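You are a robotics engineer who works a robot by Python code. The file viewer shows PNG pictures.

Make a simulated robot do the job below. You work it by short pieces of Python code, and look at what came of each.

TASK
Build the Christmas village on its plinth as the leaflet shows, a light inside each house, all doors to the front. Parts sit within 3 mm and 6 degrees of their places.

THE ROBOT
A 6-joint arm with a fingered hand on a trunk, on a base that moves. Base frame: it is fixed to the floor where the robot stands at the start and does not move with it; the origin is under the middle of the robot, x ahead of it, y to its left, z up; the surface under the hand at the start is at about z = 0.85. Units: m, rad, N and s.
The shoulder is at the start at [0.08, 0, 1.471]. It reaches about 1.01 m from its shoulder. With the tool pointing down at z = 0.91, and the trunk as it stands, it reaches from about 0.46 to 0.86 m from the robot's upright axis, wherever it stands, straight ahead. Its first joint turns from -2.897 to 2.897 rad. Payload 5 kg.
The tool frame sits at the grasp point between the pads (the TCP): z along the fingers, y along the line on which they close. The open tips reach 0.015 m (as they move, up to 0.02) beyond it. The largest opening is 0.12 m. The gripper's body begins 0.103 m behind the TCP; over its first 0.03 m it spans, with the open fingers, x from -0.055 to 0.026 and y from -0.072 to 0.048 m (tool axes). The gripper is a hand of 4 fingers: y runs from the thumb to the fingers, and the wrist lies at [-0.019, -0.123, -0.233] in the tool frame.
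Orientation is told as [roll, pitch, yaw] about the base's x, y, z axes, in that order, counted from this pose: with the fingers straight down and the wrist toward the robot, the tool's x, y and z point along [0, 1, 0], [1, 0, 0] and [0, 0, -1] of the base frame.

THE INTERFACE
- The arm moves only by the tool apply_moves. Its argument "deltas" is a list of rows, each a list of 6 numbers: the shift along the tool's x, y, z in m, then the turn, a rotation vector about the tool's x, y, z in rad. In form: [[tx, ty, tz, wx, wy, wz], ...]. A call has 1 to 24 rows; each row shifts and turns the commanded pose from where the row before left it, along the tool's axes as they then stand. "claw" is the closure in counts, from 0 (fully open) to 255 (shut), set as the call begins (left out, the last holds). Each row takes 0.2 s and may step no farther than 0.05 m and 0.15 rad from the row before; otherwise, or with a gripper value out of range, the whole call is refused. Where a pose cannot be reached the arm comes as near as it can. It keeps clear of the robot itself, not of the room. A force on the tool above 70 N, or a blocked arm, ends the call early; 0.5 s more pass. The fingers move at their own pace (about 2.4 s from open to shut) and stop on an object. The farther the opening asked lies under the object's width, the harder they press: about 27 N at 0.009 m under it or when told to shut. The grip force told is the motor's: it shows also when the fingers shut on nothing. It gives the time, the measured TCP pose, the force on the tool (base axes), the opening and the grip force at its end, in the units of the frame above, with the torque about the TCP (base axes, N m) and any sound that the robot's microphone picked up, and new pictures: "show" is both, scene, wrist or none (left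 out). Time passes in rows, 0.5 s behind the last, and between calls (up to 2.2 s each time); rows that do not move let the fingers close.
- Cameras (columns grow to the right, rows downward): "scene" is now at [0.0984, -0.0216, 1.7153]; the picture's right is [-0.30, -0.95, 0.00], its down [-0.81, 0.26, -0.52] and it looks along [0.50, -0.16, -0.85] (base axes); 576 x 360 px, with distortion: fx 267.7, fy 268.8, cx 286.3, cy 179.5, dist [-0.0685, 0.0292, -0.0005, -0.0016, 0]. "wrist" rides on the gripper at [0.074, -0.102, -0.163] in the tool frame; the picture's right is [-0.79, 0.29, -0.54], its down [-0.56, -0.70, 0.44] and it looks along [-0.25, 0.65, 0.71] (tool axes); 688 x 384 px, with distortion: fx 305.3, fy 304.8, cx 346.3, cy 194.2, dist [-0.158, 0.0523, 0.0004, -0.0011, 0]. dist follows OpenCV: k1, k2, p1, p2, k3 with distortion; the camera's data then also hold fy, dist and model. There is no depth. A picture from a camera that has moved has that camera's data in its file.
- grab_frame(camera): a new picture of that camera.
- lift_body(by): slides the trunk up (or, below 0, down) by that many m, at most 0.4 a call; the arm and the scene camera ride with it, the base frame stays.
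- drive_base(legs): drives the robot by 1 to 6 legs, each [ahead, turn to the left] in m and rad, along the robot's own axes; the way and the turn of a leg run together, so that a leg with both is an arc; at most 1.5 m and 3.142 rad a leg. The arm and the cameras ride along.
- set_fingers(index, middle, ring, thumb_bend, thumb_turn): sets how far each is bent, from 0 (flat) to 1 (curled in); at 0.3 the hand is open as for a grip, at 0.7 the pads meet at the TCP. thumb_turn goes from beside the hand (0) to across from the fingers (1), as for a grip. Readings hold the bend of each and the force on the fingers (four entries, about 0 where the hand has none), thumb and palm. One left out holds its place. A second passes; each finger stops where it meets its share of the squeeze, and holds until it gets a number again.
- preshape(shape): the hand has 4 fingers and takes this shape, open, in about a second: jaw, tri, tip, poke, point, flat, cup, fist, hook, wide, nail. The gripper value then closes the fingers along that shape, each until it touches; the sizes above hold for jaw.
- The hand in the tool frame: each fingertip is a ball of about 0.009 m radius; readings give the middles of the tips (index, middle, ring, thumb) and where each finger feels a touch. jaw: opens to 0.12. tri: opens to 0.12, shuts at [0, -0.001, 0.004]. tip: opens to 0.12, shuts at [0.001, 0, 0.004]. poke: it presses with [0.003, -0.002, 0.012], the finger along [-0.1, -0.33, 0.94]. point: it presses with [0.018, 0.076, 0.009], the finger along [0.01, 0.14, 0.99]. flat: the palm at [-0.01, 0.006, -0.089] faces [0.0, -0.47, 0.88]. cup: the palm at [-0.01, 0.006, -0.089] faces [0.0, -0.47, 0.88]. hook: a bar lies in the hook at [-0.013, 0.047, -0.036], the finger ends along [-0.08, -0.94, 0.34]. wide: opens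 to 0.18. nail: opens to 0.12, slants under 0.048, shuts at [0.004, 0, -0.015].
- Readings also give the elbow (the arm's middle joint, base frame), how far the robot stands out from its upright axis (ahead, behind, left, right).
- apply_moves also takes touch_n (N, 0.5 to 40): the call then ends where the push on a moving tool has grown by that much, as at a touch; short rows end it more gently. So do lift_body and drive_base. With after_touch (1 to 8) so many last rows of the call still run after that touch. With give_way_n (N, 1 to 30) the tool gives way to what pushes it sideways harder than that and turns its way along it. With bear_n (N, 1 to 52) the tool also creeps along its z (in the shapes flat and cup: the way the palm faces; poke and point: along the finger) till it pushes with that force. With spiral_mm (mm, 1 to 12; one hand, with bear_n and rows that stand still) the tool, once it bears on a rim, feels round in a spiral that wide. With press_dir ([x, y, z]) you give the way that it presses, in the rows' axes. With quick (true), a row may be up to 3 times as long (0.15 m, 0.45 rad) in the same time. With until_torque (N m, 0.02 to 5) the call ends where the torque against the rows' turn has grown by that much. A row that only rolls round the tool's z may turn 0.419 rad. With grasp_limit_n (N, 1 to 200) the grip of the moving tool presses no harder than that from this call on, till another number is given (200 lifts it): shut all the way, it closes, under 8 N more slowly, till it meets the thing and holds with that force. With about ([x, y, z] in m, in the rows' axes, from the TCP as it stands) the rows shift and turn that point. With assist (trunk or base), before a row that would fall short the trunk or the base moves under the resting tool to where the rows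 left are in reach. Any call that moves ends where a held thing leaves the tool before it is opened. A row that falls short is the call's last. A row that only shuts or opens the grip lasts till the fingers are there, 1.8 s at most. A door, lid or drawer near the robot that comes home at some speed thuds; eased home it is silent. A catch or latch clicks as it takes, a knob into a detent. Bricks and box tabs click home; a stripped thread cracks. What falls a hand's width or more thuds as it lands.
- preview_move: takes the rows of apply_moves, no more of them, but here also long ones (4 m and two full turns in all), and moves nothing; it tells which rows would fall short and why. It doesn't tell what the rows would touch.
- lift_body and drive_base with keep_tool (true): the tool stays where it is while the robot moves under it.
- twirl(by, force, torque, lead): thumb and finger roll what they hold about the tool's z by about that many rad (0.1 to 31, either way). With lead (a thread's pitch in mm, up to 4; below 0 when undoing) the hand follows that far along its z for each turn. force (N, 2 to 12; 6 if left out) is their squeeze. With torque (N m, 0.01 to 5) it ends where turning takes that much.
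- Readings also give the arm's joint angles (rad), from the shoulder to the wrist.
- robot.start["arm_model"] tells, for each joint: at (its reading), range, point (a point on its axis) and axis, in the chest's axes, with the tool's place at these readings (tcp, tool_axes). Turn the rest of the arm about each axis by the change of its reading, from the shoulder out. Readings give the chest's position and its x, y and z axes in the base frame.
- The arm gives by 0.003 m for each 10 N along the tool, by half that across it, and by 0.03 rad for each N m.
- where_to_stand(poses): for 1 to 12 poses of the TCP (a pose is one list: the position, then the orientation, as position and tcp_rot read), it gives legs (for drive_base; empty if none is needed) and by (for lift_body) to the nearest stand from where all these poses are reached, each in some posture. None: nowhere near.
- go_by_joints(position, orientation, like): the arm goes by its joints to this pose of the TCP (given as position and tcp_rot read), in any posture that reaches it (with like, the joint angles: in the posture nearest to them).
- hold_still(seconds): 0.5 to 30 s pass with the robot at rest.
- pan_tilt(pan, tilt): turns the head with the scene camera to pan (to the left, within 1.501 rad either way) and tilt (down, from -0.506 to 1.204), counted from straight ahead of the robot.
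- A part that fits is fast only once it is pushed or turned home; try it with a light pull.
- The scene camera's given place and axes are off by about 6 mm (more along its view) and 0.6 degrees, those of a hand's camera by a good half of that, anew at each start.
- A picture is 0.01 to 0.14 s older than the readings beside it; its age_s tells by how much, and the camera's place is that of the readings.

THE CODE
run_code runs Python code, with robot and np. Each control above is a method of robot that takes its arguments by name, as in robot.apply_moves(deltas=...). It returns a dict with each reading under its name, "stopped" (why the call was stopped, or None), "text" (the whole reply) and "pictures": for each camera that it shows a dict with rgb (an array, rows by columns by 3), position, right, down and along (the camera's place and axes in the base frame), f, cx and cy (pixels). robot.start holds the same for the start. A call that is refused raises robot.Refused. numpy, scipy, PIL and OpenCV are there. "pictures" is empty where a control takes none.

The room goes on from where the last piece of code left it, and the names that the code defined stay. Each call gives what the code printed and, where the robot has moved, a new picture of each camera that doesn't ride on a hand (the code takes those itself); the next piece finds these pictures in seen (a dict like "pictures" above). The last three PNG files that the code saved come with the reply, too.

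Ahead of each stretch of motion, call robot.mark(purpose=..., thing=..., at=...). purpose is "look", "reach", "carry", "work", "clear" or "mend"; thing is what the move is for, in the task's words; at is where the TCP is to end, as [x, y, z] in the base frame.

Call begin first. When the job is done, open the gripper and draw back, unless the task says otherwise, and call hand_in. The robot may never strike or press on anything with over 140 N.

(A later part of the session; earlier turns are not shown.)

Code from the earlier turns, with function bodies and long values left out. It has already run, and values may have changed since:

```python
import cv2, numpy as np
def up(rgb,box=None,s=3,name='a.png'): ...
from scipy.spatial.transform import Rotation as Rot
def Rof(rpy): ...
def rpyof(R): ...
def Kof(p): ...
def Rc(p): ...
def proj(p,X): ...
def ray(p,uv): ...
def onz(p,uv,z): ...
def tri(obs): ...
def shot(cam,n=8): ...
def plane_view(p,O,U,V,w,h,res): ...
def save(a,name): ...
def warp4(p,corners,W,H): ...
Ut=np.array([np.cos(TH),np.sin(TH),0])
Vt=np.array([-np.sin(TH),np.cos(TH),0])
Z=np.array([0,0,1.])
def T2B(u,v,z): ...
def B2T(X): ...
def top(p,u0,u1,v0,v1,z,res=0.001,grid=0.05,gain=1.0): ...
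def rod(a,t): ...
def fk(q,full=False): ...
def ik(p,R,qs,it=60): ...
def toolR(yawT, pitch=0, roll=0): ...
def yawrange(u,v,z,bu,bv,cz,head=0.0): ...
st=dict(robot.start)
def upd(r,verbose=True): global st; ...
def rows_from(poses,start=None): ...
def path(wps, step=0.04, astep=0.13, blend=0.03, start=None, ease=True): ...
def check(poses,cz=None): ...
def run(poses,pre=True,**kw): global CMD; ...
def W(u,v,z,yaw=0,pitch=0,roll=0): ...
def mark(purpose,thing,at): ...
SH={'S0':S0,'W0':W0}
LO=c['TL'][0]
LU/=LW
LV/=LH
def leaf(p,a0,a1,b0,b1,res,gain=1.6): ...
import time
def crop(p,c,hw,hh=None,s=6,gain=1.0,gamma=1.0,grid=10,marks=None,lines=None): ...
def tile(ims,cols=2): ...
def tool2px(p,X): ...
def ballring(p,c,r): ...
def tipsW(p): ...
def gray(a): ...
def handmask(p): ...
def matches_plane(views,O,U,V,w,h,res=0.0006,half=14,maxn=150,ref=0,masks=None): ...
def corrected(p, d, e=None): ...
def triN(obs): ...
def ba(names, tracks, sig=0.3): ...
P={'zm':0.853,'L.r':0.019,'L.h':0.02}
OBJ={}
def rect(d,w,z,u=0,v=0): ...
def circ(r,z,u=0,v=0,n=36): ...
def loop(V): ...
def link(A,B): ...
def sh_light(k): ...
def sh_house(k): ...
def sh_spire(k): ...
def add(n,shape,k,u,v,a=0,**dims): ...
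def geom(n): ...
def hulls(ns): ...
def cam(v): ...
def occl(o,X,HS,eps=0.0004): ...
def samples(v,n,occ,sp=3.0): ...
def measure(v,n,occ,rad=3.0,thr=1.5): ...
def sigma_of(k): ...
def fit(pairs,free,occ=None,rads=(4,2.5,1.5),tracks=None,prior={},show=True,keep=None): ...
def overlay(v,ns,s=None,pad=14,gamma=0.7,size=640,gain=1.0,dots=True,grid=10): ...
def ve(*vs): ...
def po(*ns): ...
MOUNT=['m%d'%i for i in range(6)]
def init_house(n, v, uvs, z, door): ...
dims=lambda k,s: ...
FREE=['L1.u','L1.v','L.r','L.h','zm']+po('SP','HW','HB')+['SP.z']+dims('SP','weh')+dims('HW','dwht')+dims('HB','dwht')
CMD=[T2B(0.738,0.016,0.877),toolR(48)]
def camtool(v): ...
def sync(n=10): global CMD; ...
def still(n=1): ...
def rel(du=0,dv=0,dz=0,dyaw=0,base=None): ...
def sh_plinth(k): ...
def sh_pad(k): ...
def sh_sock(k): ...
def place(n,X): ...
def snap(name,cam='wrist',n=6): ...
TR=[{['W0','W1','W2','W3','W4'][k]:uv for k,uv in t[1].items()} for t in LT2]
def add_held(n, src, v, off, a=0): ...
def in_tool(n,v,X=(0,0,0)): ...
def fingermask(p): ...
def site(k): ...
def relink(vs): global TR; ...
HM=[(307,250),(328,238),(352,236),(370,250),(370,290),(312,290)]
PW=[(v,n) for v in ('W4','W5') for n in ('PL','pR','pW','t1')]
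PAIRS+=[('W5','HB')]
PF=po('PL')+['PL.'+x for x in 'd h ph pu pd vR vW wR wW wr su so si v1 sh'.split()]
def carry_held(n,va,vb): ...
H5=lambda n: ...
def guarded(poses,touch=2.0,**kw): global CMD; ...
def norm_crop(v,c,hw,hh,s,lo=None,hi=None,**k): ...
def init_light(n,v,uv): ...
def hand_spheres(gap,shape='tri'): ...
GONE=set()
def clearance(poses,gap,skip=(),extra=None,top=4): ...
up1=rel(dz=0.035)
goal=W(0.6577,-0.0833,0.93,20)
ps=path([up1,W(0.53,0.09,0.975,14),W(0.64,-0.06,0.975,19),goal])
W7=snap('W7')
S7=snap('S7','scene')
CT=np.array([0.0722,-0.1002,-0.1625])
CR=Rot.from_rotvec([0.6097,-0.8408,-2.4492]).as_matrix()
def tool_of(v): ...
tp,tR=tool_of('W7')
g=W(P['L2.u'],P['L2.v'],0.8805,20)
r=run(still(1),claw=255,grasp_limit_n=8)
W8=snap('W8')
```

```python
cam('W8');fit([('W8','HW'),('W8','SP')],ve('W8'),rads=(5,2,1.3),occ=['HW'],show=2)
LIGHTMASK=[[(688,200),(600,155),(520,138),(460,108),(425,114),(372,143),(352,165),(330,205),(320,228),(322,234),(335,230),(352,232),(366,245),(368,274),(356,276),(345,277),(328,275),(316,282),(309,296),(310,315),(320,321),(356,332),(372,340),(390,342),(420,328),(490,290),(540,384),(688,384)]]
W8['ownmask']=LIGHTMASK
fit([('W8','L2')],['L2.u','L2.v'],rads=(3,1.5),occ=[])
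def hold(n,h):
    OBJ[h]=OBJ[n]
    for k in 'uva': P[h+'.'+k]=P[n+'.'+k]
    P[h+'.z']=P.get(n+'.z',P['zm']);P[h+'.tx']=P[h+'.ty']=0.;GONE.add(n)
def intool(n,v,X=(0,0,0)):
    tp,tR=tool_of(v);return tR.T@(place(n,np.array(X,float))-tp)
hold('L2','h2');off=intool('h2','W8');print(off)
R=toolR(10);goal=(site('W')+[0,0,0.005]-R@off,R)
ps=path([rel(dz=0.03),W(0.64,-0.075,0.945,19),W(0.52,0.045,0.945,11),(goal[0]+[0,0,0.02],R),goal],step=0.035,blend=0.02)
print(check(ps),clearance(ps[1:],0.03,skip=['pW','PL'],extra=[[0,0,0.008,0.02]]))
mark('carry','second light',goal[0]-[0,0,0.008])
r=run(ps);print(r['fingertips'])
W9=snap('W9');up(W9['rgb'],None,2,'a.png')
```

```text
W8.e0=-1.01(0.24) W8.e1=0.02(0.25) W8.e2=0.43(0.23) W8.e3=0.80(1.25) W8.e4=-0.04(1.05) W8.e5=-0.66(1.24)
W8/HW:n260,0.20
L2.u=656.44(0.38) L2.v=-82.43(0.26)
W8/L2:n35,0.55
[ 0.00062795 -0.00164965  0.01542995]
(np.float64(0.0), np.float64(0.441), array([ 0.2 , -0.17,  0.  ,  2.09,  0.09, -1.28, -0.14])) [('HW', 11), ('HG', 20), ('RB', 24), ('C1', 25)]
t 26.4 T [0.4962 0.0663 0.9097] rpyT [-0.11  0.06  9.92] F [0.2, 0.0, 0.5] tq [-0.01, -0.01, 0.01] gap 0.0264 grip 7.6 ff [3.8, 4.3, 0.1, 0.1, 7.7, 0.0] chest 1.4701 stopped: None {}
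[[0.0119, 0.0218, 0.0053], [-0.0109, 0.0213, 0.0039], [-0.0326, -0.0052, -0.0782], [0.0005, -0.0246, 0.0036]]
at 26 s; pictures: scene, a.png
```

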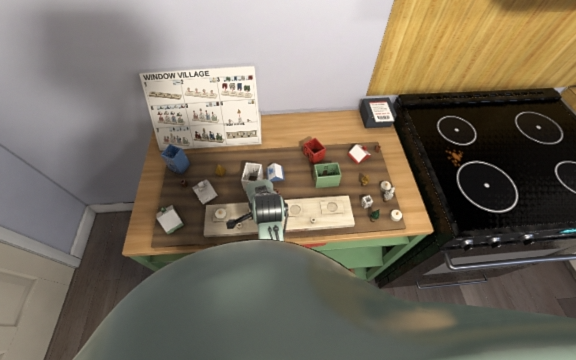

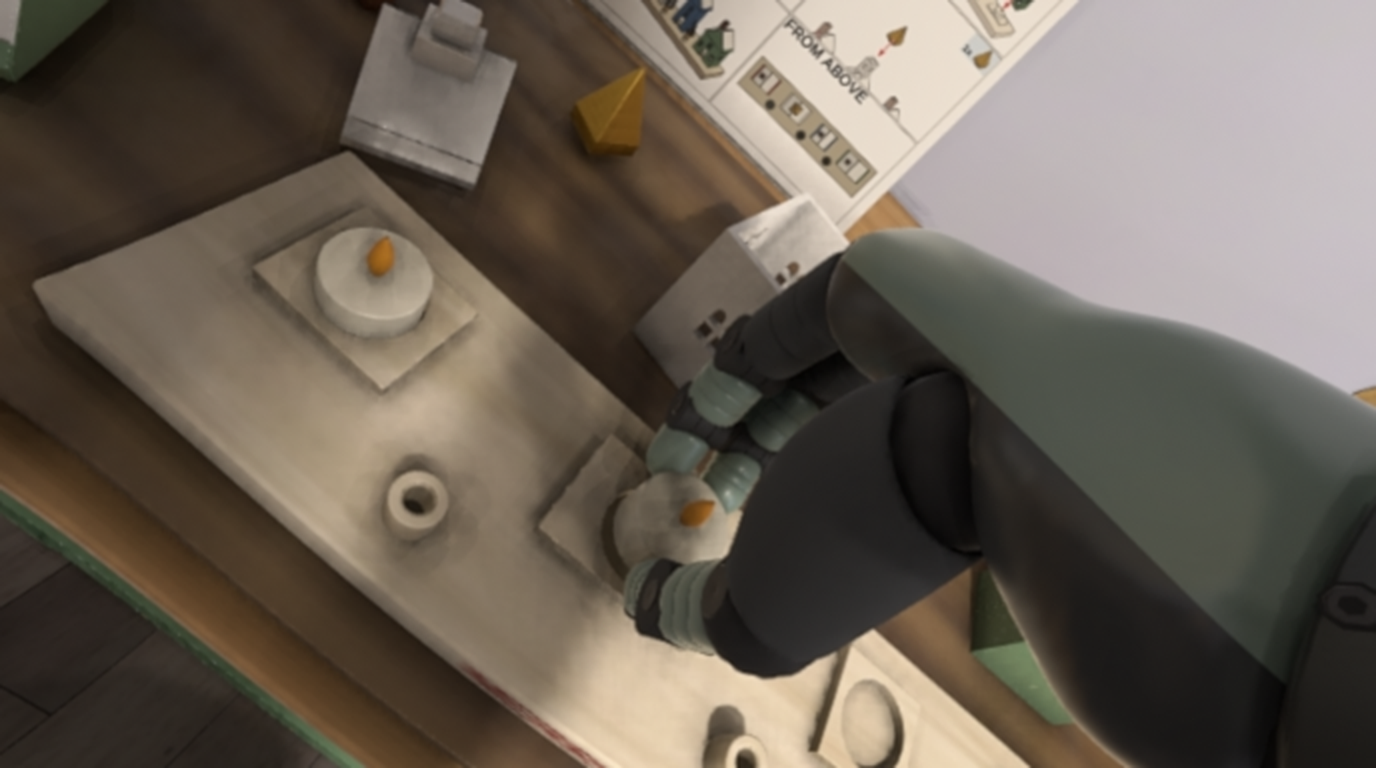

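```python
add('L1p','light','L',P['L1.u'],P['L1.v']);P['L1p.z']=0.884
del P['L1.z'];P['L1.u']=0.7398;P['L1.v']=0.0158;GONE.add('L1')
HM2=[(303,245),(328,232),(352,232),(370,250),(370,290),(305,290)]
for v in ('W4','W5','W6','W9'): SH[v]['ownmask']=[LIGHTMASK[0],HM2]
SH['W4']['ownmask']=[LIGHTMASK[0],HM];SH['W5']['ownmask']=[LIGHTMASK[0],HM]
cam('W9');fit([('W9',n) for n in ('PL','pR','SP','HW')],ve('W9'),rads=(5,2),occ=['PL','L1p'],show=2)
fit([('W9','L1p')],['L1p.u','L1p.v','L1p.z'],rads=(4,2),occ=['pR'])
P['PL.v2']=0.0035;P['PL.vB']=-0.057
WV=['W0','W1','W2','W3','W4','W5','W6','W7','W8','W9'];relink(WV)
PW2=[('W6','PL'),('W6','pW'),('W6','HB'),('W7','HW'),('W7','SP'),('W7','L2'),('W8','HW'),('W9','SP'),('W9','HW')]+[('W9',n) for n in ('PL','pR','pW','pB','t1','t2')]
t0=time.time()
fit(PAIRS+PW+PW2,FREE+['L2.u','L2.v','PL.v2','PL.vB','PL.wB']+PF+MOUNT+ve(*WV),rads=(2.5,1.3),tracks=TR,prior={'zm':(0.862,0.0007)},occ=['HW','HB','SP','PL']);print(time.time()-t0)
def camstats(vs):
    A=[]
    for v in vs:
        c=SH[v]['cmd'];k=cam(v);s=SH[v]['st'];Rr=Rof(s['tcp_rot'])
        A.append(np.r_[c[1].T@(k['position']-c[0]),Rr.T@(k['position']-s['position']),Rot.from_matrix(Rc(k)@c[1]).as_rotvec()]);print(v,np.round(A[-1],4),np.round([P['%s.e%d'%(v,i)]*1000 for i in range(6)],1))
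    A=np.array(A);print(np.round(A.mean(0),4),np.round(A.std(0),4));return A.mean(0)
m=camstats([v for v in WV if 'cmd' in SH[v]])
save(tile([overlay('W9',['pR','L1p'],size=700),overlay('W9',['pW'],size=700),overlay('W8',['L2'],size=700),overlay('W9',['pB','t2'],size=700)]),'a.png')
```

```text
W9.e0=-0.22(0.28) W9.e1=-0.47(0.24) W9.e2=-0.20(0.13) W9.e3=2.02(0.95) W9.e4=0.74(0.98) W9.e5=-0.93(0.54)
W9/PL:n350,0.15 W9/pR:n107,0.35 W9/SP:n52,0.23 W9/HW:n85,0.32
L1p.u=494.25(0.75) L1p.v=193.02(0.53) L1p.z=883.78(1.19)
W9/L1p:n36,0.09
tracks 279 {'W0': 93, 'W1': 170, 'W2': 147, 'W3': 84, 'W4': 171, 'W5': 167, 'W6': 164, 'W7': 21, 'W8': 7, 'W9': 70}
L1.u=739.71(0.94) L1.v=15.84(0.91) L.r=17.99(0.11) L.h=16.60(0.35) zm=862.10(0.68) SP.u=680.88(0.85) SP.v=209.12(0.83) SP.a=-28.28(0.47) HW.u=622.80(0.91) HW.v=85.39(0.90) HW.a=-102.18(0.10) HB.u=723.67(0.84) HB.v=372.27(0.79) HB.a=-118.21(0.18) SP.z=868.31(0.75) SP.w=30.21(0.22) SP.e=9.09(0.28) SP.h=49.02(0.67) HW.d=56.15(0.12) HW.w=75.85(0.15) HW.h=77.23(0.22) HW.t=4.17(0.03) HB.d=55.76(0.23) HB.w=55.80(0.16) HB.h=94.78(0.31) HB.t=4.07(0.11) L2.u=656.88(1.04) L2.v=-82.13(1.05) PL.v2=3.87(0.67) PL.vB=-55.75(0.64) PL.wB=46.62(0.56) PL.u=482.79(1.06) PL.v=0.63(0.93) PL.a=-0.18(0.09) PL.d=110.26(0.24) PL.h=19.23(0.26) PL.ph=7.30(0.30) PL.pu=11.65(0.18) PL.pd=46.79(0.17) PL.vR=192.88(0.15) PL.vW=66.06(0.39) PL.wR=57.04(0.22) PL.wW=66.92(0.34) PL.wr=18.38(0.08) PL.su=-33.41(0.21) PL.so=8.42(0.10) PL.si=4.41(0.12) PL.v1=131.73(0.26) PL.sh=14.95(0.47) m0=1.01(0.93) m1=-0.20(0.87) m2=3.52(0.97) m3=3.07(1.10) m4=3.91(1.07) m5=-1.83(1.29)
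W2/L1:n43,0.08 W1/L1:n31,0.18 W0/L1:n31,0.11 W2/SP:n77,0.17 W1/SP:n84,0.34 W0/SP:n32,0.14 W2/HW:n393,0.11 W0/HB:n128,0.16 W1/HB:n242,0.12 W2/HB:n20,0.17 W3/HW:n479,0.11 W3/L1:n41,0.14 W3/SP:n78,0.16 W4/SP:n44,0.20 W4/HB:n67,0.17 W5/HB:n71,0.15 W4/PL:n192,0.08 W4/pR:n106,0.10 W4/pW:n68,0.08 W4/t1:n40,0.13 W5/PL:n223,0.10 W5/pR:n47,0.19 W5/pW:n69,0.08 W5/t1:n19,0.24 W6/PL:n229,0.08 W6/pW:n75,0.09 W6/HB:n67,0.14 W7/HW:n387,0.11 W7/SP:n38,0.16 W7/L2:n45,0.10 W8/HW:n255,0.33 W9/SP:n52,0.29 W9/HW:n84,0.25 W9/PL:n352,0.09 W9/pR:n125,0.27 W9/pW:n46,0.23 W9/pB:n72,0.11 W9/t1:n39,0.13 W9/t2:n15,0.28
41.20502948760986
W1 [ 0.072  -0.099  -0.162   0.0731 -0.1002 -0.1603  0.611  -0.8333 -2.4508] [ 0.4 -0.7  0.3 -1.  -1.8  0.2]
W2 [ 0.0729 -0.1    -0.1634  0.0739 -0.0999 -0.1616  0.6095 -0.8469 -2.4506] [-0.6  0.4  0.7 -0.9  0.2 -0.7]
W4 [ 0.0726 -0.1019 -0.1613  0.0728 -0.1005 -0.1631  0.6076 -0.8431 -2.4493] [-0.5  0.1 -0.8  0.4 -0.3 -0.4]
W5 [ 0.0718 -0.0999 -0.1615  0.0733 -0.1005 -0.1627  0.6099 -0.843  -2.4484] [ 0.  -0.1  0.3 -1.4  1.1  1.9]
W6 [ 0.0714 -0.1004 -0.1622  0.0717 -0.1006 -0.1628  0.6083 -0.8452 -2.4492] [ 0.1  0.4 -0.1 -0.8  0.4  1.6]
W7 [ 0.0721 -0.099  -0.1619  0.072  -0.0989 -0.162   0.6112 -0.8411 -2.4545] [ 1.1 -1.6  0.8 -2.2 -1.8  0.4]
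W8 [ 0.0719 -0.1008 -0.1593  0.0717 -0.1012 -0.1602  0.6172 -0.8505 -2.4454] [-0.6  1.4 -0.6  7.3  3.7 -1. ]
W9 [ 0.0728 -0.0997 -0.1623  0.072  -0.0998 -0.1623  0.6175 -0.842  -2.4496] [-0.1 -0.6 -0.3  0.8 -0.6 -0.6]
[ 0.0722 -0.1001 -0.1617  0.0726 -0.1002 -0.1619  0.6115 -0.8431 -2.4497] [0.0005 0.0009 0.0011 0.0008 0.0006 0.001  0.0036 0.0047 0.0024]
at 26 s; pictures: a.png
```

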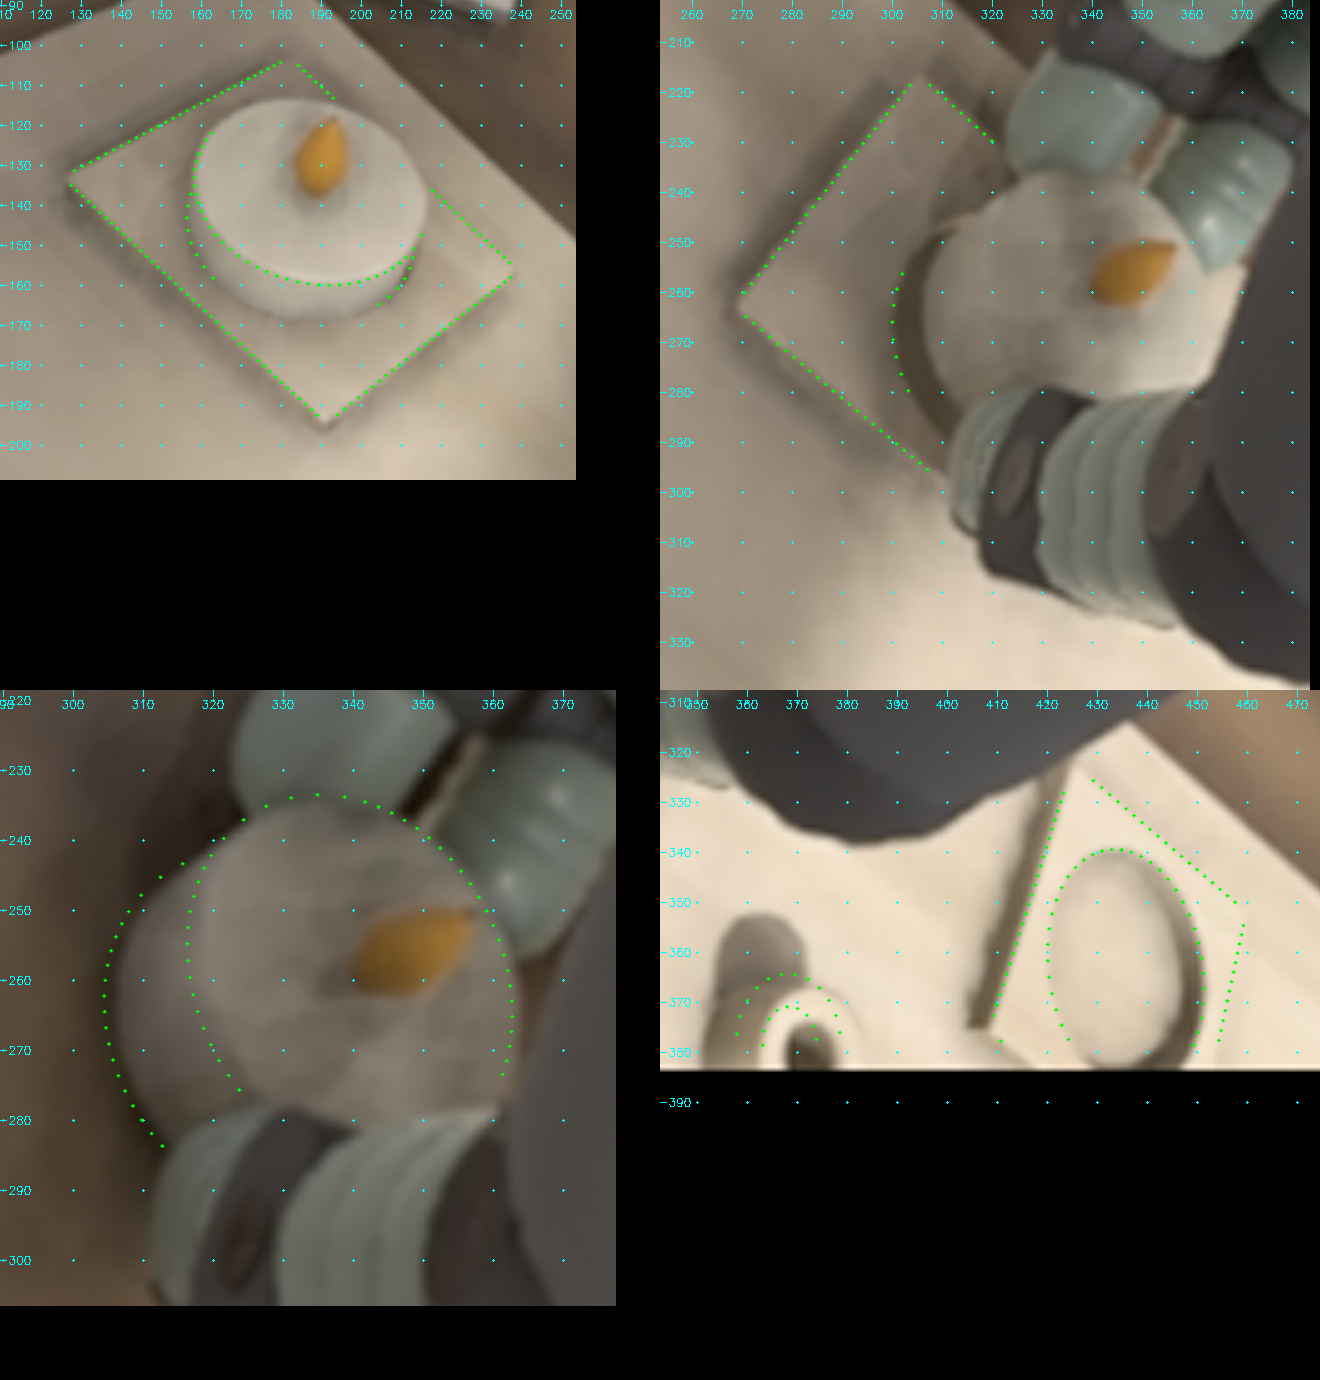

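```python
CT=np.array([0.0724,-0.1001,-0.1621]);CR=Rot.from_rotvec([0.6107,-0.8421,-2.4503]).as_matrix()
for i in range(6): P['W8.e%d'%i]=0.
save(tile([overlay('W8',['HW'],size=900),overlay('W8',['L2'],size=700)]),'a.png');up(W8['rgb'],None,2,'b.png')
```

```text
at 26 s; pictures: a.png, b.png
```

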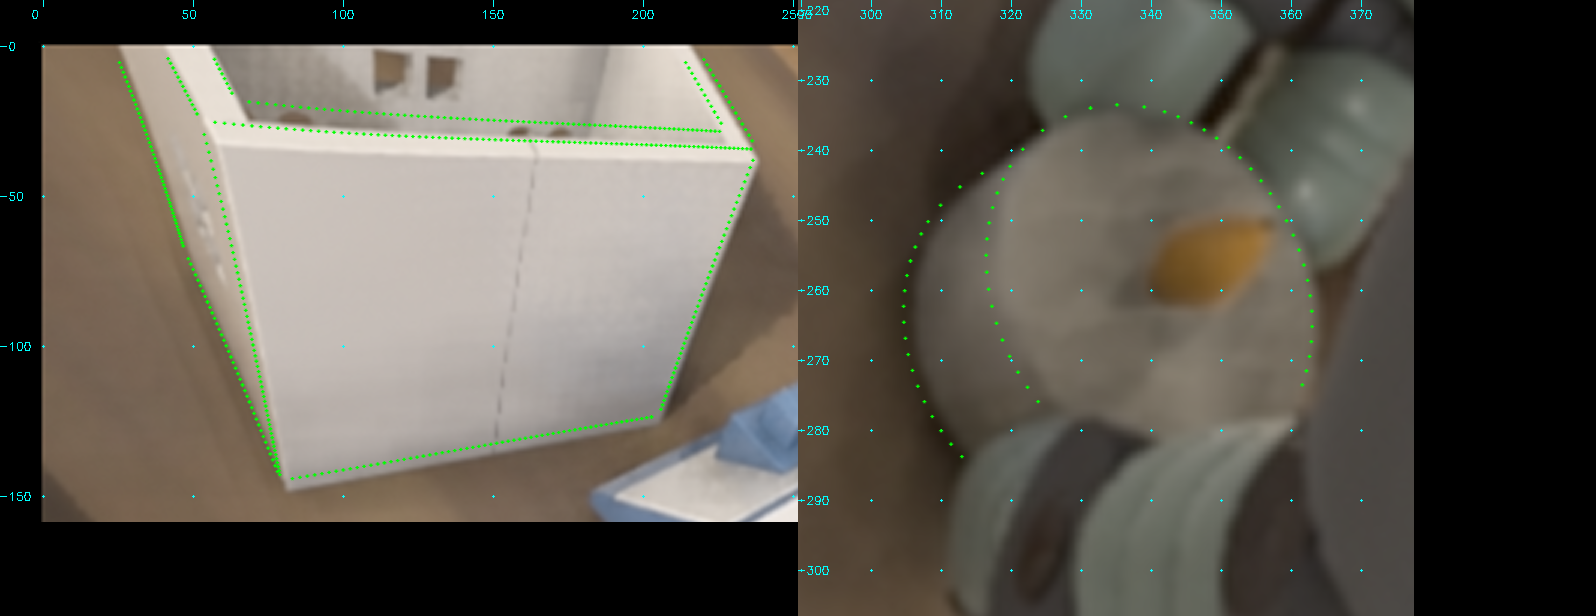

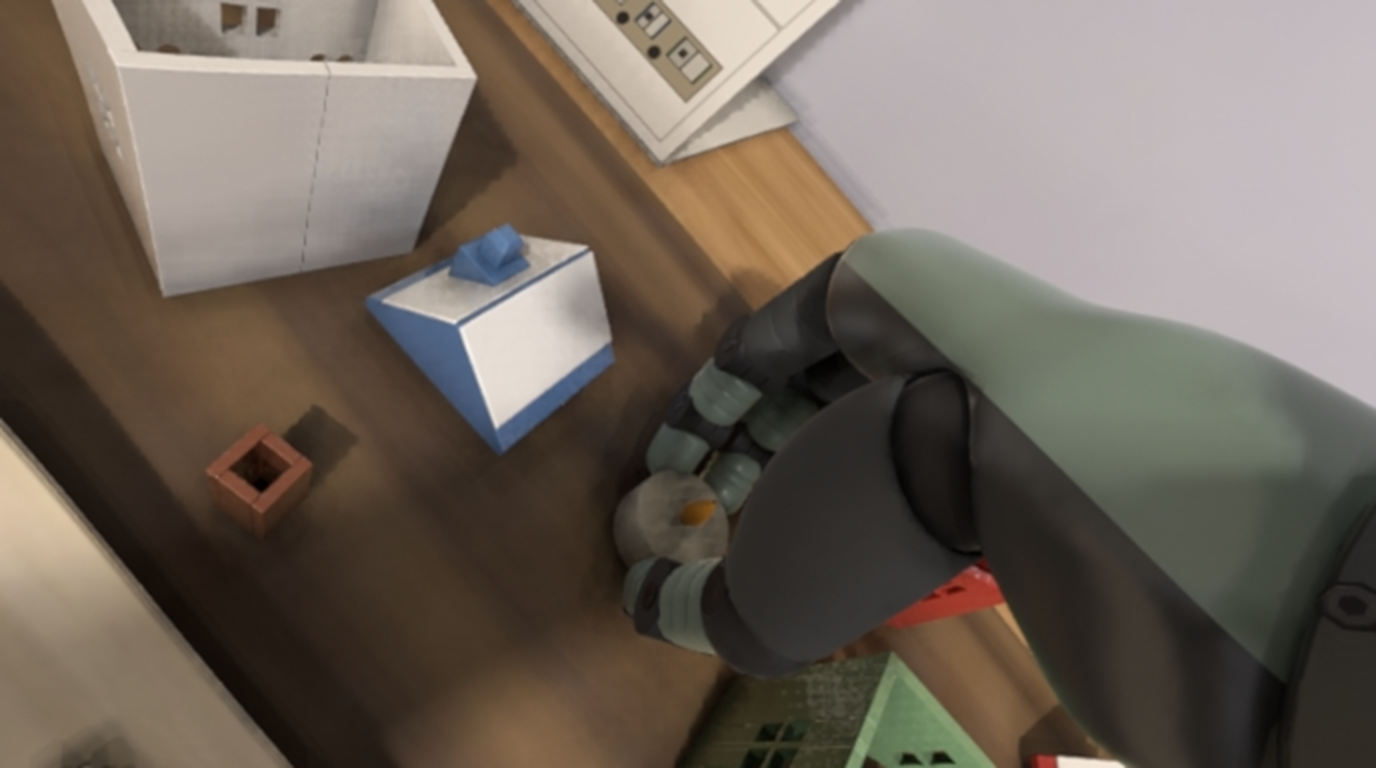

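```python
def gradimg(v):
    p=SH[v]
    if 'G' not in p:
        im=cv2.GaussianBlur(np.asarray(p['rgb'],np.float32),(0,0),0.7);p['G']=(cv2.Sobel(im,cv2.CV_32F,1,0,ksize=3)/8,cv2.Sobel(im,cv2.CV_32F,0,1,ksize=3)/8)
    return p['G']
def score(v,q,nr):
    gx,gy=gradimg(v);x=q[...,0].astype(np.float32).reshape(-1,q.shape[-2]);y=q[...,1].astype(np.float32).reshape(-1,q.shape[-2])
    g=cv2.remap(gx,x,y,cv2.INTER_LINEAR)*nr[:,0,None]+cv2.remap(gy,x,y,cv2.INTER_LINEAR)*nr[:,1,None]
    return np.sqrt(np.linalg.norm(g,axis=-1)).mean(-1)
def pts3(v,n,occ):
    I,T,q,nr=samples(v,n,occ);E=geom(n)[0];return E[I,0]*(1-T)+E[I,1]*T,nr
def coarse_view(v,ns,occ,rng_=0.004):
    c=cam(v);S=[pts3(v,n,list(set(occ+[n]))) for n in ns];X=np.concatenate([s[0] for s in S]);nr=np.concatenate([s[1] for s in S])
    a=np.arange(-rng_,rng_+1e-9,0.0005);D=np.array([(x,y,z) for x in a for y in a for z in (-0.002,-0.001,0,0.001,0.002)])
    sc=score(v,proj(c,X[None]-(D@Rc(c))[:,None]),nr);d=D[sc.argmax()]
    for i in range(3): P['%s.e%d'%(v,i)]+=d[i]
    print('coarse',v,d*1000,round(float(sc.max()),2))
def coarse_obj(n,vs,occ=[],r=0.006,da=(0,),dz=(0,)):
    best=(-1,)
    a=np.arange(-r,r+1e-9,r/10);D=np.array([(x,y,z) for x in a for y in a for z in dz]);a0=P[n+'.a']
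    for an in da:
        P[n+'.a']=a0+an;sc=0;k=0
        for v in vs:
            X,nr=pts3(v,n,list(set(occ+[n])))
            if len(X): sc=sc+score(v,proj(cam(v),X[None]+(D@np.array([Ut,Vt,Z]))[:,None]),nr)*len(X);k+=len(X)
        sc=sc/k
        if sc.max()>best[0]: best=(sc.max(),an,D[sc.argmax()])
    P[n+'.a']=a0+best[1];P[n+'.u']+=best[2][0];P[n+'.v']+=best[2][1]
    if n+'.z' in P: P[n+'.z']+=best[2][2]
    print('coarse',n,round(float(best[0]),2),best[1],best[2]*1000)
def register(v,ns,occ=None,**k):
    occ=occ if occ is not None else [n for n in OBJ if n not in GONE]
    cam(v);coarse_view(v,ns,occ,**k);return fit([(v,n) for n in ns],ve(v),rads=(2,1.3),occ=occ,show=2)
def sh_roof(k):
    # origin: middle of the eaves plane; ridge along x; chimney seat toward +y
    d,w,h=[P[k+'.'+x] for x in 'dwh'];A=rect(d,w,0);L=np.hypot(w/2,h);nn=np.array([0,h/L,w/2/L])*P['RF.t'];E=loop(A);pcs=[A]
    for s in (1,-1):
        f=P['RF.f'];top=np.array([0,0,h]);lo=np.array([0,s*w/2*f,h*(1-f)]);n_=nn*[1,s,1];x=np.array([d/2,0,0])
        Q=np.array([top+x+n_,top-x+n_,lo-x+n_,lo+x+n_]);E+=loop(Q);pcs.append(Q)
        E+=link(np.array([lo+x,lo-x]),np.array([[d/2,s*w/2,0],[-d/2,s*w/2,0]]))
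    H=[np.concatenate(pcs)]
    if k+'.sv' in P:
        sv,sw,sh_,pw,ph=[P[k+'.'+x] for x in('sv','sw','sh','pw','ph')]
        S=rect(sw,sw,sh_,0,sv);G=rect(pw,pw,sh_+ph,0,sv);G0=rect(pw,pw,sh_,0,sv)
        E+=loop(S)+loop(G)+link(G,G0);H+=[np.r_[S,rect(sw,sw,0.002,0,sv)],np.r_[G,G0]]
    return E,H
P['RF.t']=0.001;P['RF.f']=0.82
register('W8',['HW'],occ=['HW'],rng_=0.005)
pt=lambda *o:(lambda X,e:(np.round(B2T(X),4).tolist(),np.abs(e).max()))(*tri([(cam(v),uv) for v,uv in o]))
print('RB near-left eave',pt(('W7',(171,186)),('W3',(143,264.5))),'near-right',pt(('W7',(228,250)),('W8',(250,227.5))),'far-right',pt(('W7',(279.5,207.5)),('W3',(286.5,351))))
print('ridge near',pt(('W7',(207,200)),('W3',(160,322))),'far',pt(('W7',(266,161)),('W3',(289,283))))
print('seat',pt(('W7',(223,180.5)),('W3',(208,294.5))),pt(('W7',(239,170.5)),('W3',(241.5,285))),'peg',pt(('W2',(208,289)),('W3',(224,270)),('W7',(226,160))))
print('chimney',pt(('W7',(106,263)),('W8',(103,236))),pt(('W7',(128,243)),('W8',(130,212))),pt(('W7',(149,259.5)),('W8',(156.5,230.5))),pt(('W7',(128.5,279)),('W8',(130,255))))
```

```text
coarse W8 [ 0.5 -1.5 -2. ] 5.68
W8.e0=0.27(0.20) W8.e1=-1.43(0.23) W8.e2=-1.78(0.18) W8.e3=0.98(1.10) W8.e4=0.22(0.88) W8.e5=0.25(1.10)
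W8/HW:n311,0.13
RB near-left eave ([0.6239, 0.0358, 0.8707], np.float64(0.2)) near-right ([0.6277, -0.0281, 0.8694], np.float64(0.2)) far-right ([0.6861, -0.0251, 0.8704], np.float64(0.2))
ridge near ([0.6256, 0.0039, 0.9012], np.float64(0.0)) far ([0.6835, 0.0073, 0.9016], np.float64(0.1))
seat ([0.6462, 0.0113, 0.8973], np.float64(0.4)) ([0.6618, 0.0122, 0.8973], np.float64(0.2)) peg ([0.6526, 0.019, 0.9081], np.float64(1.7))
chimney ([0.56, 0.0086, 0.8787], np.float64(0.8)) ([0.5752, 0.0111, 0.8833], np.float64(0.2)) ([0.576, -0.0079, 0.8983], np.float64(0.1)) ([0.5623, -0.0095, 0.8922], np.float64(0.2))
at 26 s; pictures: none, as the robot has not moved
```

```python
P['PL.v2']=0.0
fit([('W9','t2')],['PL.v2'],rads=(2,1.3),occ=['PL'])
fit([('W8','L2')],['L2.u','L2.v'],rads=(3,1.5),occ=[])
hold('L2','h2');print(intool('h2','W8'))
carry_held('h2','W8','W9');print(B2T(site('W')-place('h2',np.zeros(3)))*1000)
SH['W9']['ownmask']=LIGHTMASK
fit([('W9','h2')],H5('h2'),rads=(2,1.3),occ=[],prior={'h2.z':(P['h2.z'],0.0004),'h2.tx':(P['h2.tx'],1),'h2.ty':(P['h2.ty'],1)})
d=B2T(site('W')-place('h2',np.zeros(3)));print(d*1000)
save(tile([overlay('W8',['L2'],size=700),overlay('W9',['h2','pW'],size=700)]),'a.png')
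```

```text
PL.v2=-0.01(0.28)
W9/t2:n17,0.14
L2.u=658.59(0.25) L2.v=-82.23(0.23)
W8/L2:n35,0.18
[-0.00035324  0.00038716  0.01843461]
[-2.70471558  1.40376947 -3.19407708]
h2.u=497.00(0.41) h2.v=65.04(0.30) h2.z=891.81(0.39) h2.tx=-0.14(0.93) h2.ty=-0.03(0.93)
W9/h2:n34,0.24
[-2.35162123  1.62119735 -3.16565502]
at 26 s; pictures: a.png
```

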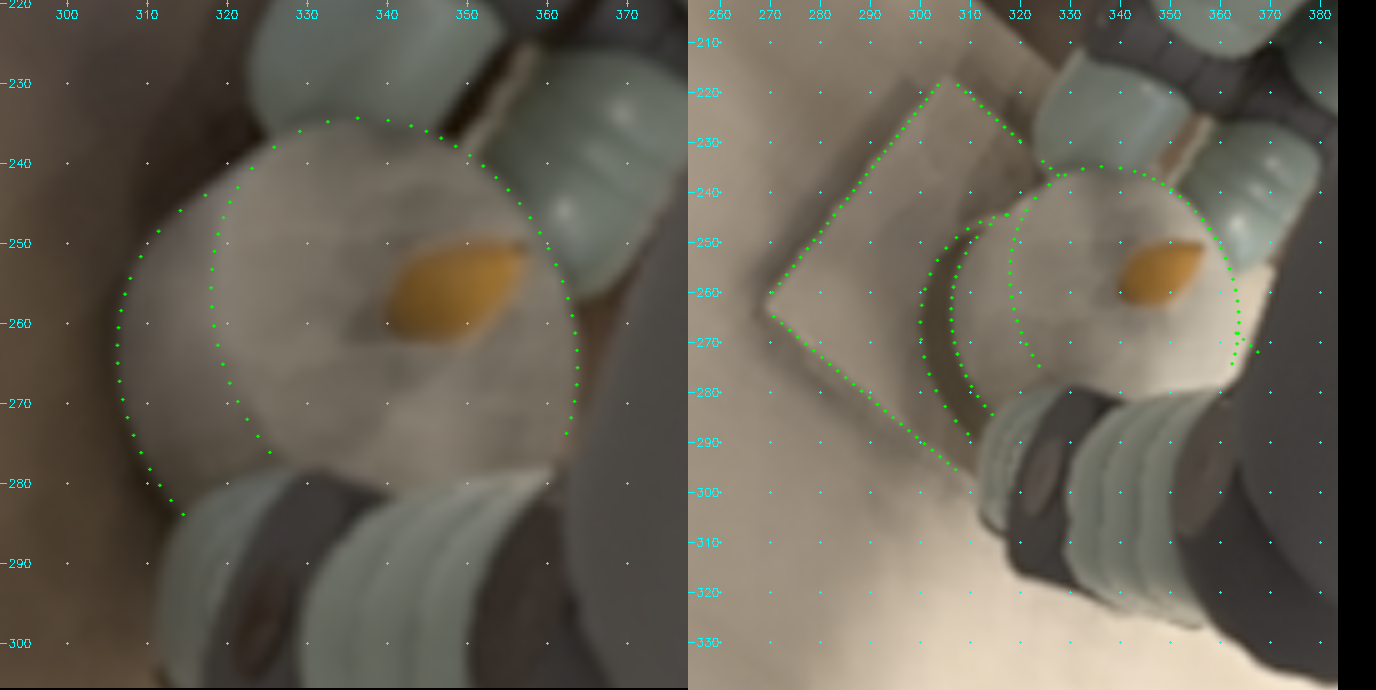

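```python
def insert(d,depth,touch=2.5,dyaw=0,pivot=None,first=0.001,step=0.002):
    a=rel(d[0],d[1],-first,dyaw)
    if pivot is not None:
        Rz=Rot.from_euler('z',np.radians(dyaw)).as_matrix();w=CMD[0]-pivot;a=(a[0]+(Rz@w-w),a[1])
    n=int(np.ceil((depth-first)/step))
    return guarded([a]+[rel(dz=-(depth-first)*k/n,base=a) for k in range(1,n+1)],touch)
r=insert(d,0.010,first=0.0005)
def seatcheck(v,prev,h,k,marks,mask=None):
    p=snap(v);p['ownmask']=[LIGHTMASK[0],HM2];register(v,marks,occ=['PL','L1p'])
    p['ownmask']=LIGHTMASK;carry_held(h,prev,v)
    fit([(v,h)],H5(h),rads=(2,1.3),occ=[],prior={h+'.z':(P[h+'.z'],0.0004),h+'.tx':(P[h+'.tx'],1),h+'.ty':(P[h+'.ty'],1)})
    d=B2T(site(k)-place(h,np.zeros(3)));print('well minus light',np.round(d*1000,2));save(overlay(v,[h,'p'+k],size=800),'a.png');return d
d=seatcheck('W10','W9','h2','W',['PL','pR','pB','t1','SP','HW'])
```

```text
t 28.0 T [0.4946 0.0677 0.9054] rpyT [-0.11 -0.06  9.92] F [0.5, 0.5, 0.8] tq [0.04, 0.0, -0.04] gap 0.0263 grip 8.5 ff [4.7, 4.3, 0.0, 0.0, 7.8, 0.0] chest 1.4701 stopped: stopped in row 5: the force on the tool changed by as much as was asked; the commanded pose now lies on the row's line, as far along as the tool got {}
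sync [0.4944 0.0676 0.9051] vs old [ 0.39 -0.02  5.55] [-0.02 -0.09  0.06] rms 0.93
[[0.0119, 0.0218, 0.0053], [-0.0109, 0.0213, 0.0039], [-0.0326, -0.0052, -0.0782], [0.0005, -0.0246, 0.0036]] [[0.0093, 0.0172, 0.0064], [-0.0091, 0.0164, 0.0052], None, [-0.0011, -0.017, 0.0038]]
coarse W10 [1.  0.5 1. ] 4.95
W10.e0=0.95(0.23) W10.e1=0.35(0.19) W10.e2=0.66(0.09) W10.e3=-1.12(0.79) W10.e4=1.30(0.87) W10.e5=-0.70(0.41)
W10/PL:n354,0.12 W10/pR:n99,0.17 W10/pB:n75,0.11 W10/t1:n39,0.21 W10/SP:n52,0.29 W10/HW:n81,0.18
h2.u=495.09(0.46) h2.v=66.01(0.34) h2.z=887.18(0.40) h2.tx=-0.39(0.89) h2.ty=-0.28(0.90)
W10/h2:n35,0.41
well minus light [-0.44  0.65  1.46]
at 28 s; pictures: scene, a.png
```

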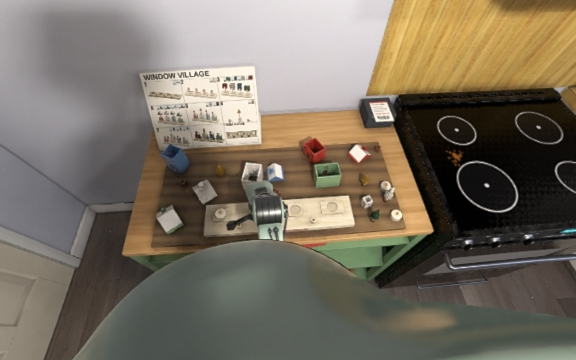

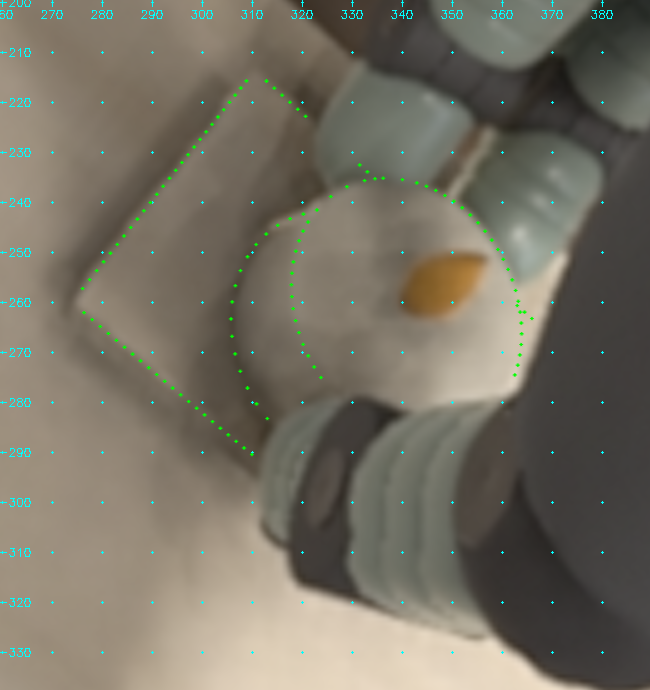

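```python
add('L2p','light','L',*B2T(site('W'))[:2]);P['L2p.z']=0.884
print([ (y,clearance([W(0.570,-0.396,0.8805,y)],0.05,skip=['L3'],top=2)) for y in (35,40,45,50,55)])
up1=rel(dz=0.035);goal=W(0.570,-0.396,0.965,46)
ps=path([W(0.50,0.0,0.965,14),W(0.56,-0.33,1.0,42),goal],start=up1);print(check(ps+[W(0.570,-0.396,0.88,46)]),clearance(ps,0.05,skip=['L2p','pW','PL']))
mark('clear','second light',up1[0])
r=run(still(1)+path([up1],step=0.02),claw=144)
W11=snap('W11')
mark('reach','third light',T2B(0.570,-0.396,0.8805))
r=run(ps)
W12=snap('W12');up(W12['rgb'],None,2,'a.png');save(crop(W11,(320,265),75,60,s=6,gamma=0.7),'b.png')
```

```text
[(35, [('TSi', 0), ('TGo', 10)]), (40, [('TSi', 3), ('TGo', 7)]), (45, [('TGo', 5), ('TSi', 7)]), (50, [('TGo', 4), ('TSi', 11)]), (55, [('TGo', 3), ('TSi', 14)])]
(np.float64(0.0031), np.float64(0.178), array([ 1.12,  0.96,  0.  ,  0.26,  0.66, -1.36, -1.88])) [('TSi', 9), ('HW', 22), ('HG', 29), ('TGo', 33)]
t 30.2 T [0.4947 0.0682 0.9403] rpyT [-0.23 -0.29  9.86] F [-0.6, 0.8, 0.5] tq [-0.02, 0.0, 0.01] gap 0.0516 grip 0.2 ff [0.0, 0.0, 0.0, 0.0, 0.1, 0.0] chest 1.4701 stopped: None {}
t 33.5 T [ 0.5695 -0.3955  0.9642] rpyT [ 0.17 -0.17 46.13] F [-0.3, -0.5, -0.9] tq [-0.02, -0.04, -0.02] gap 0.0516 grip 0.0 ff [0.1, 0.0, 0.1, 0.0, 0.1, 0.1] chest 1.4701 stopped: None {}
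at 34 s; pictures: scene, a.png, b.png
```

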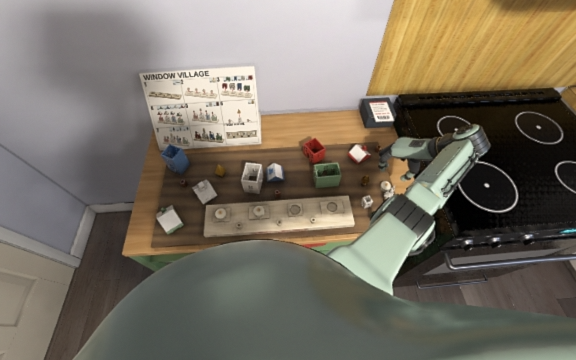

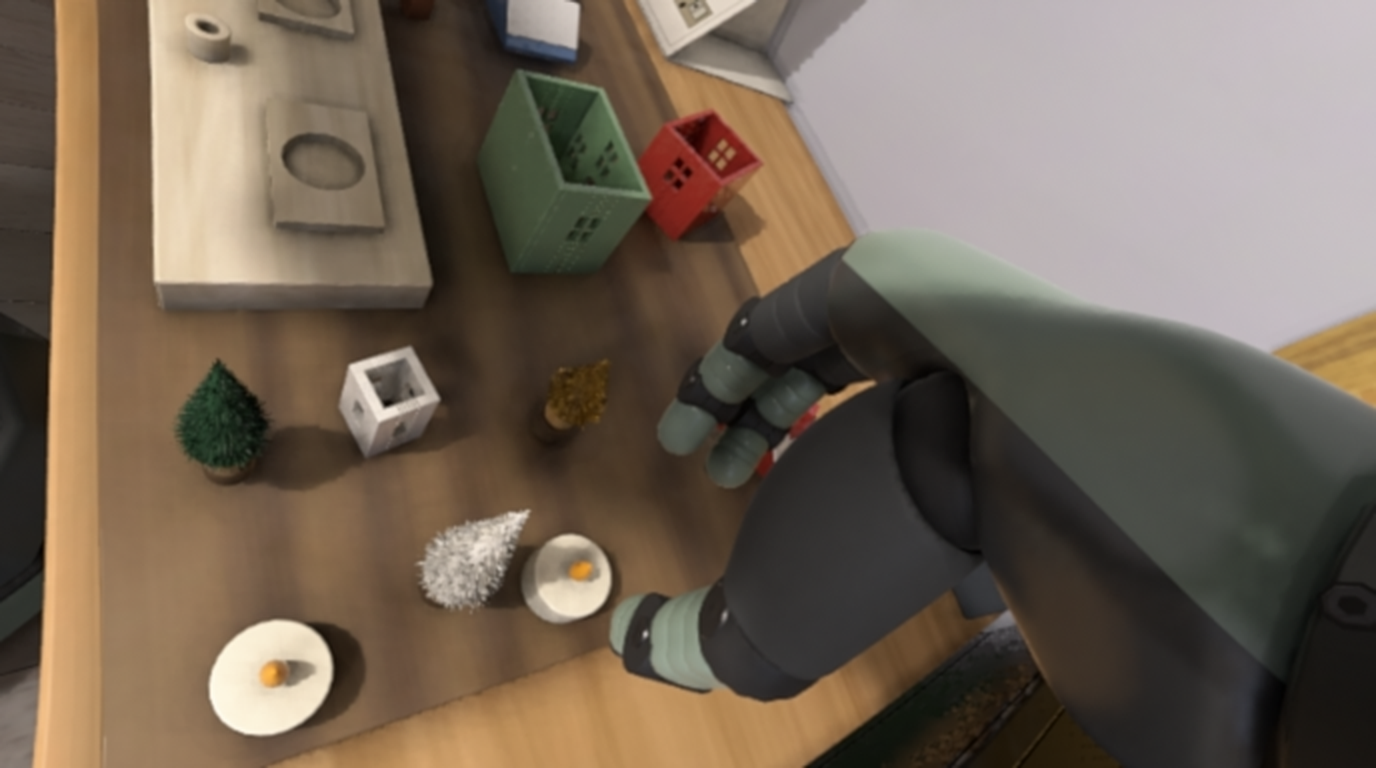

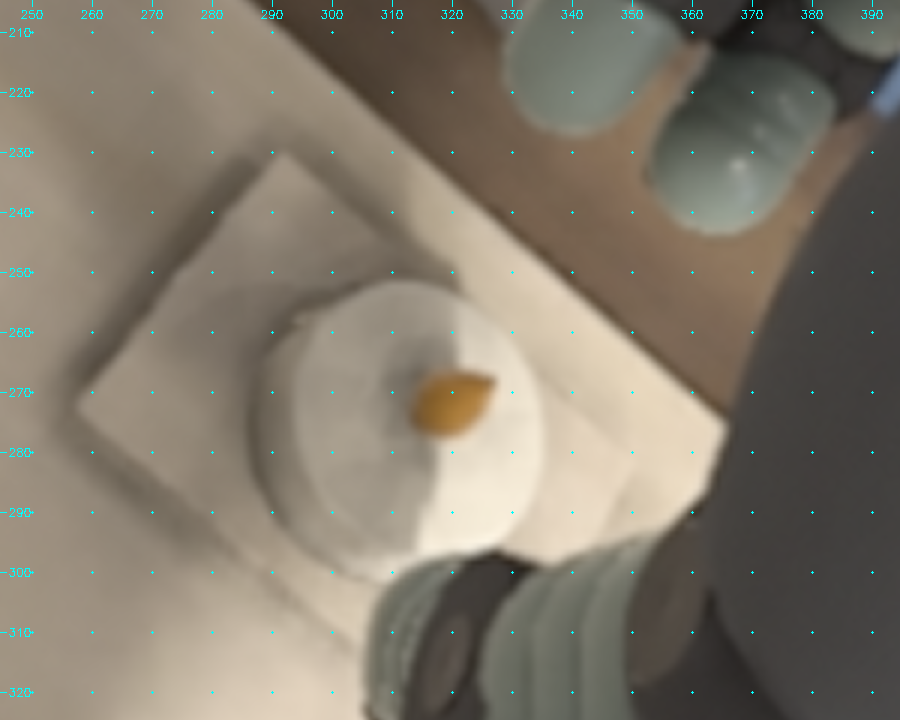

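```python
register('W11',['PL','pR','pB','t1','SP','HW'],occ=['PL','L1p'])
fit([('W11','L2p')],['L2p.u','L2p.v','L2p.z'],rads=(3,1.5),occ=['pW']);print(B2T(site('W')))
cam('W12')
coarse_obj('L3',['W12']);coarse_obj('L4',['W12'])
P['PL.v3']=-0.112;P['PL.vG']=-0.183
save(tile([overlay('W12',['pG','t3','pB'],size=700),overlay('W12',['HG','HR'],size=700),overlay('W12',['L3','L4'],size=800),overlay('W12',['PL'],size=700)]),'a.png')
save(crop(W12,(200,240),125,75,s=6,gamma=0.7),'b.png')
print(robot.preview_move(deltas=rows_from([W(0.570,-0.396,0.8805,46)]))['text']);print(st['joint angles'])
```

```text
coarse W11 [1.  0.5 1. ] 5.17
W11.e0=0.40(0.27) W11.e1=0.51(0.24) W11.e2=1.11(0.13) W11.e3=0.23(0.88) W11.e4=1.60(0.96) W11.e5=-0.70(0.49)
W11/PL:n328,0.09 W11/pR:n92,0.17 W11/pB:n48,0.13 W11/t1:n40,0.23 W11/SP:n47,0.23 W11/HW:n72,0.16
L2p.u=495.75(1.46) L2p.v=65.78(0.58) L2p.z=881.95(2.40)
W11/L2p:n26,0.13
[0.49465211 0.0666571  0.88863985]
coarse L3 6.74 0 [-3.   0.6  0. ]
coarse L4 9.43 0 [-1.20000000e+00 -1.73472348e-15  0.00000000e+00]
would fall short: row 1 (row 1: the arm is stretched; short by 0.007 m and 0.0 rad; the last pose is in reach with the trunk moved by -0.15 m; with assist the robot looks for a place from which the rows are in reach)
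fingertips at the last pose, as now bent (base frame): [[0.486, -0.488, 0.876], [0.498, -0.507, 0.876], [0.474, -0.548, 0.946], [0.432, -0.536, 0.877]]
[1.121, 0.827, 0.0, 0.778, 0.644, -1.676, -1.648]
at 34 s; pictures: scene, a.png, b.png
```

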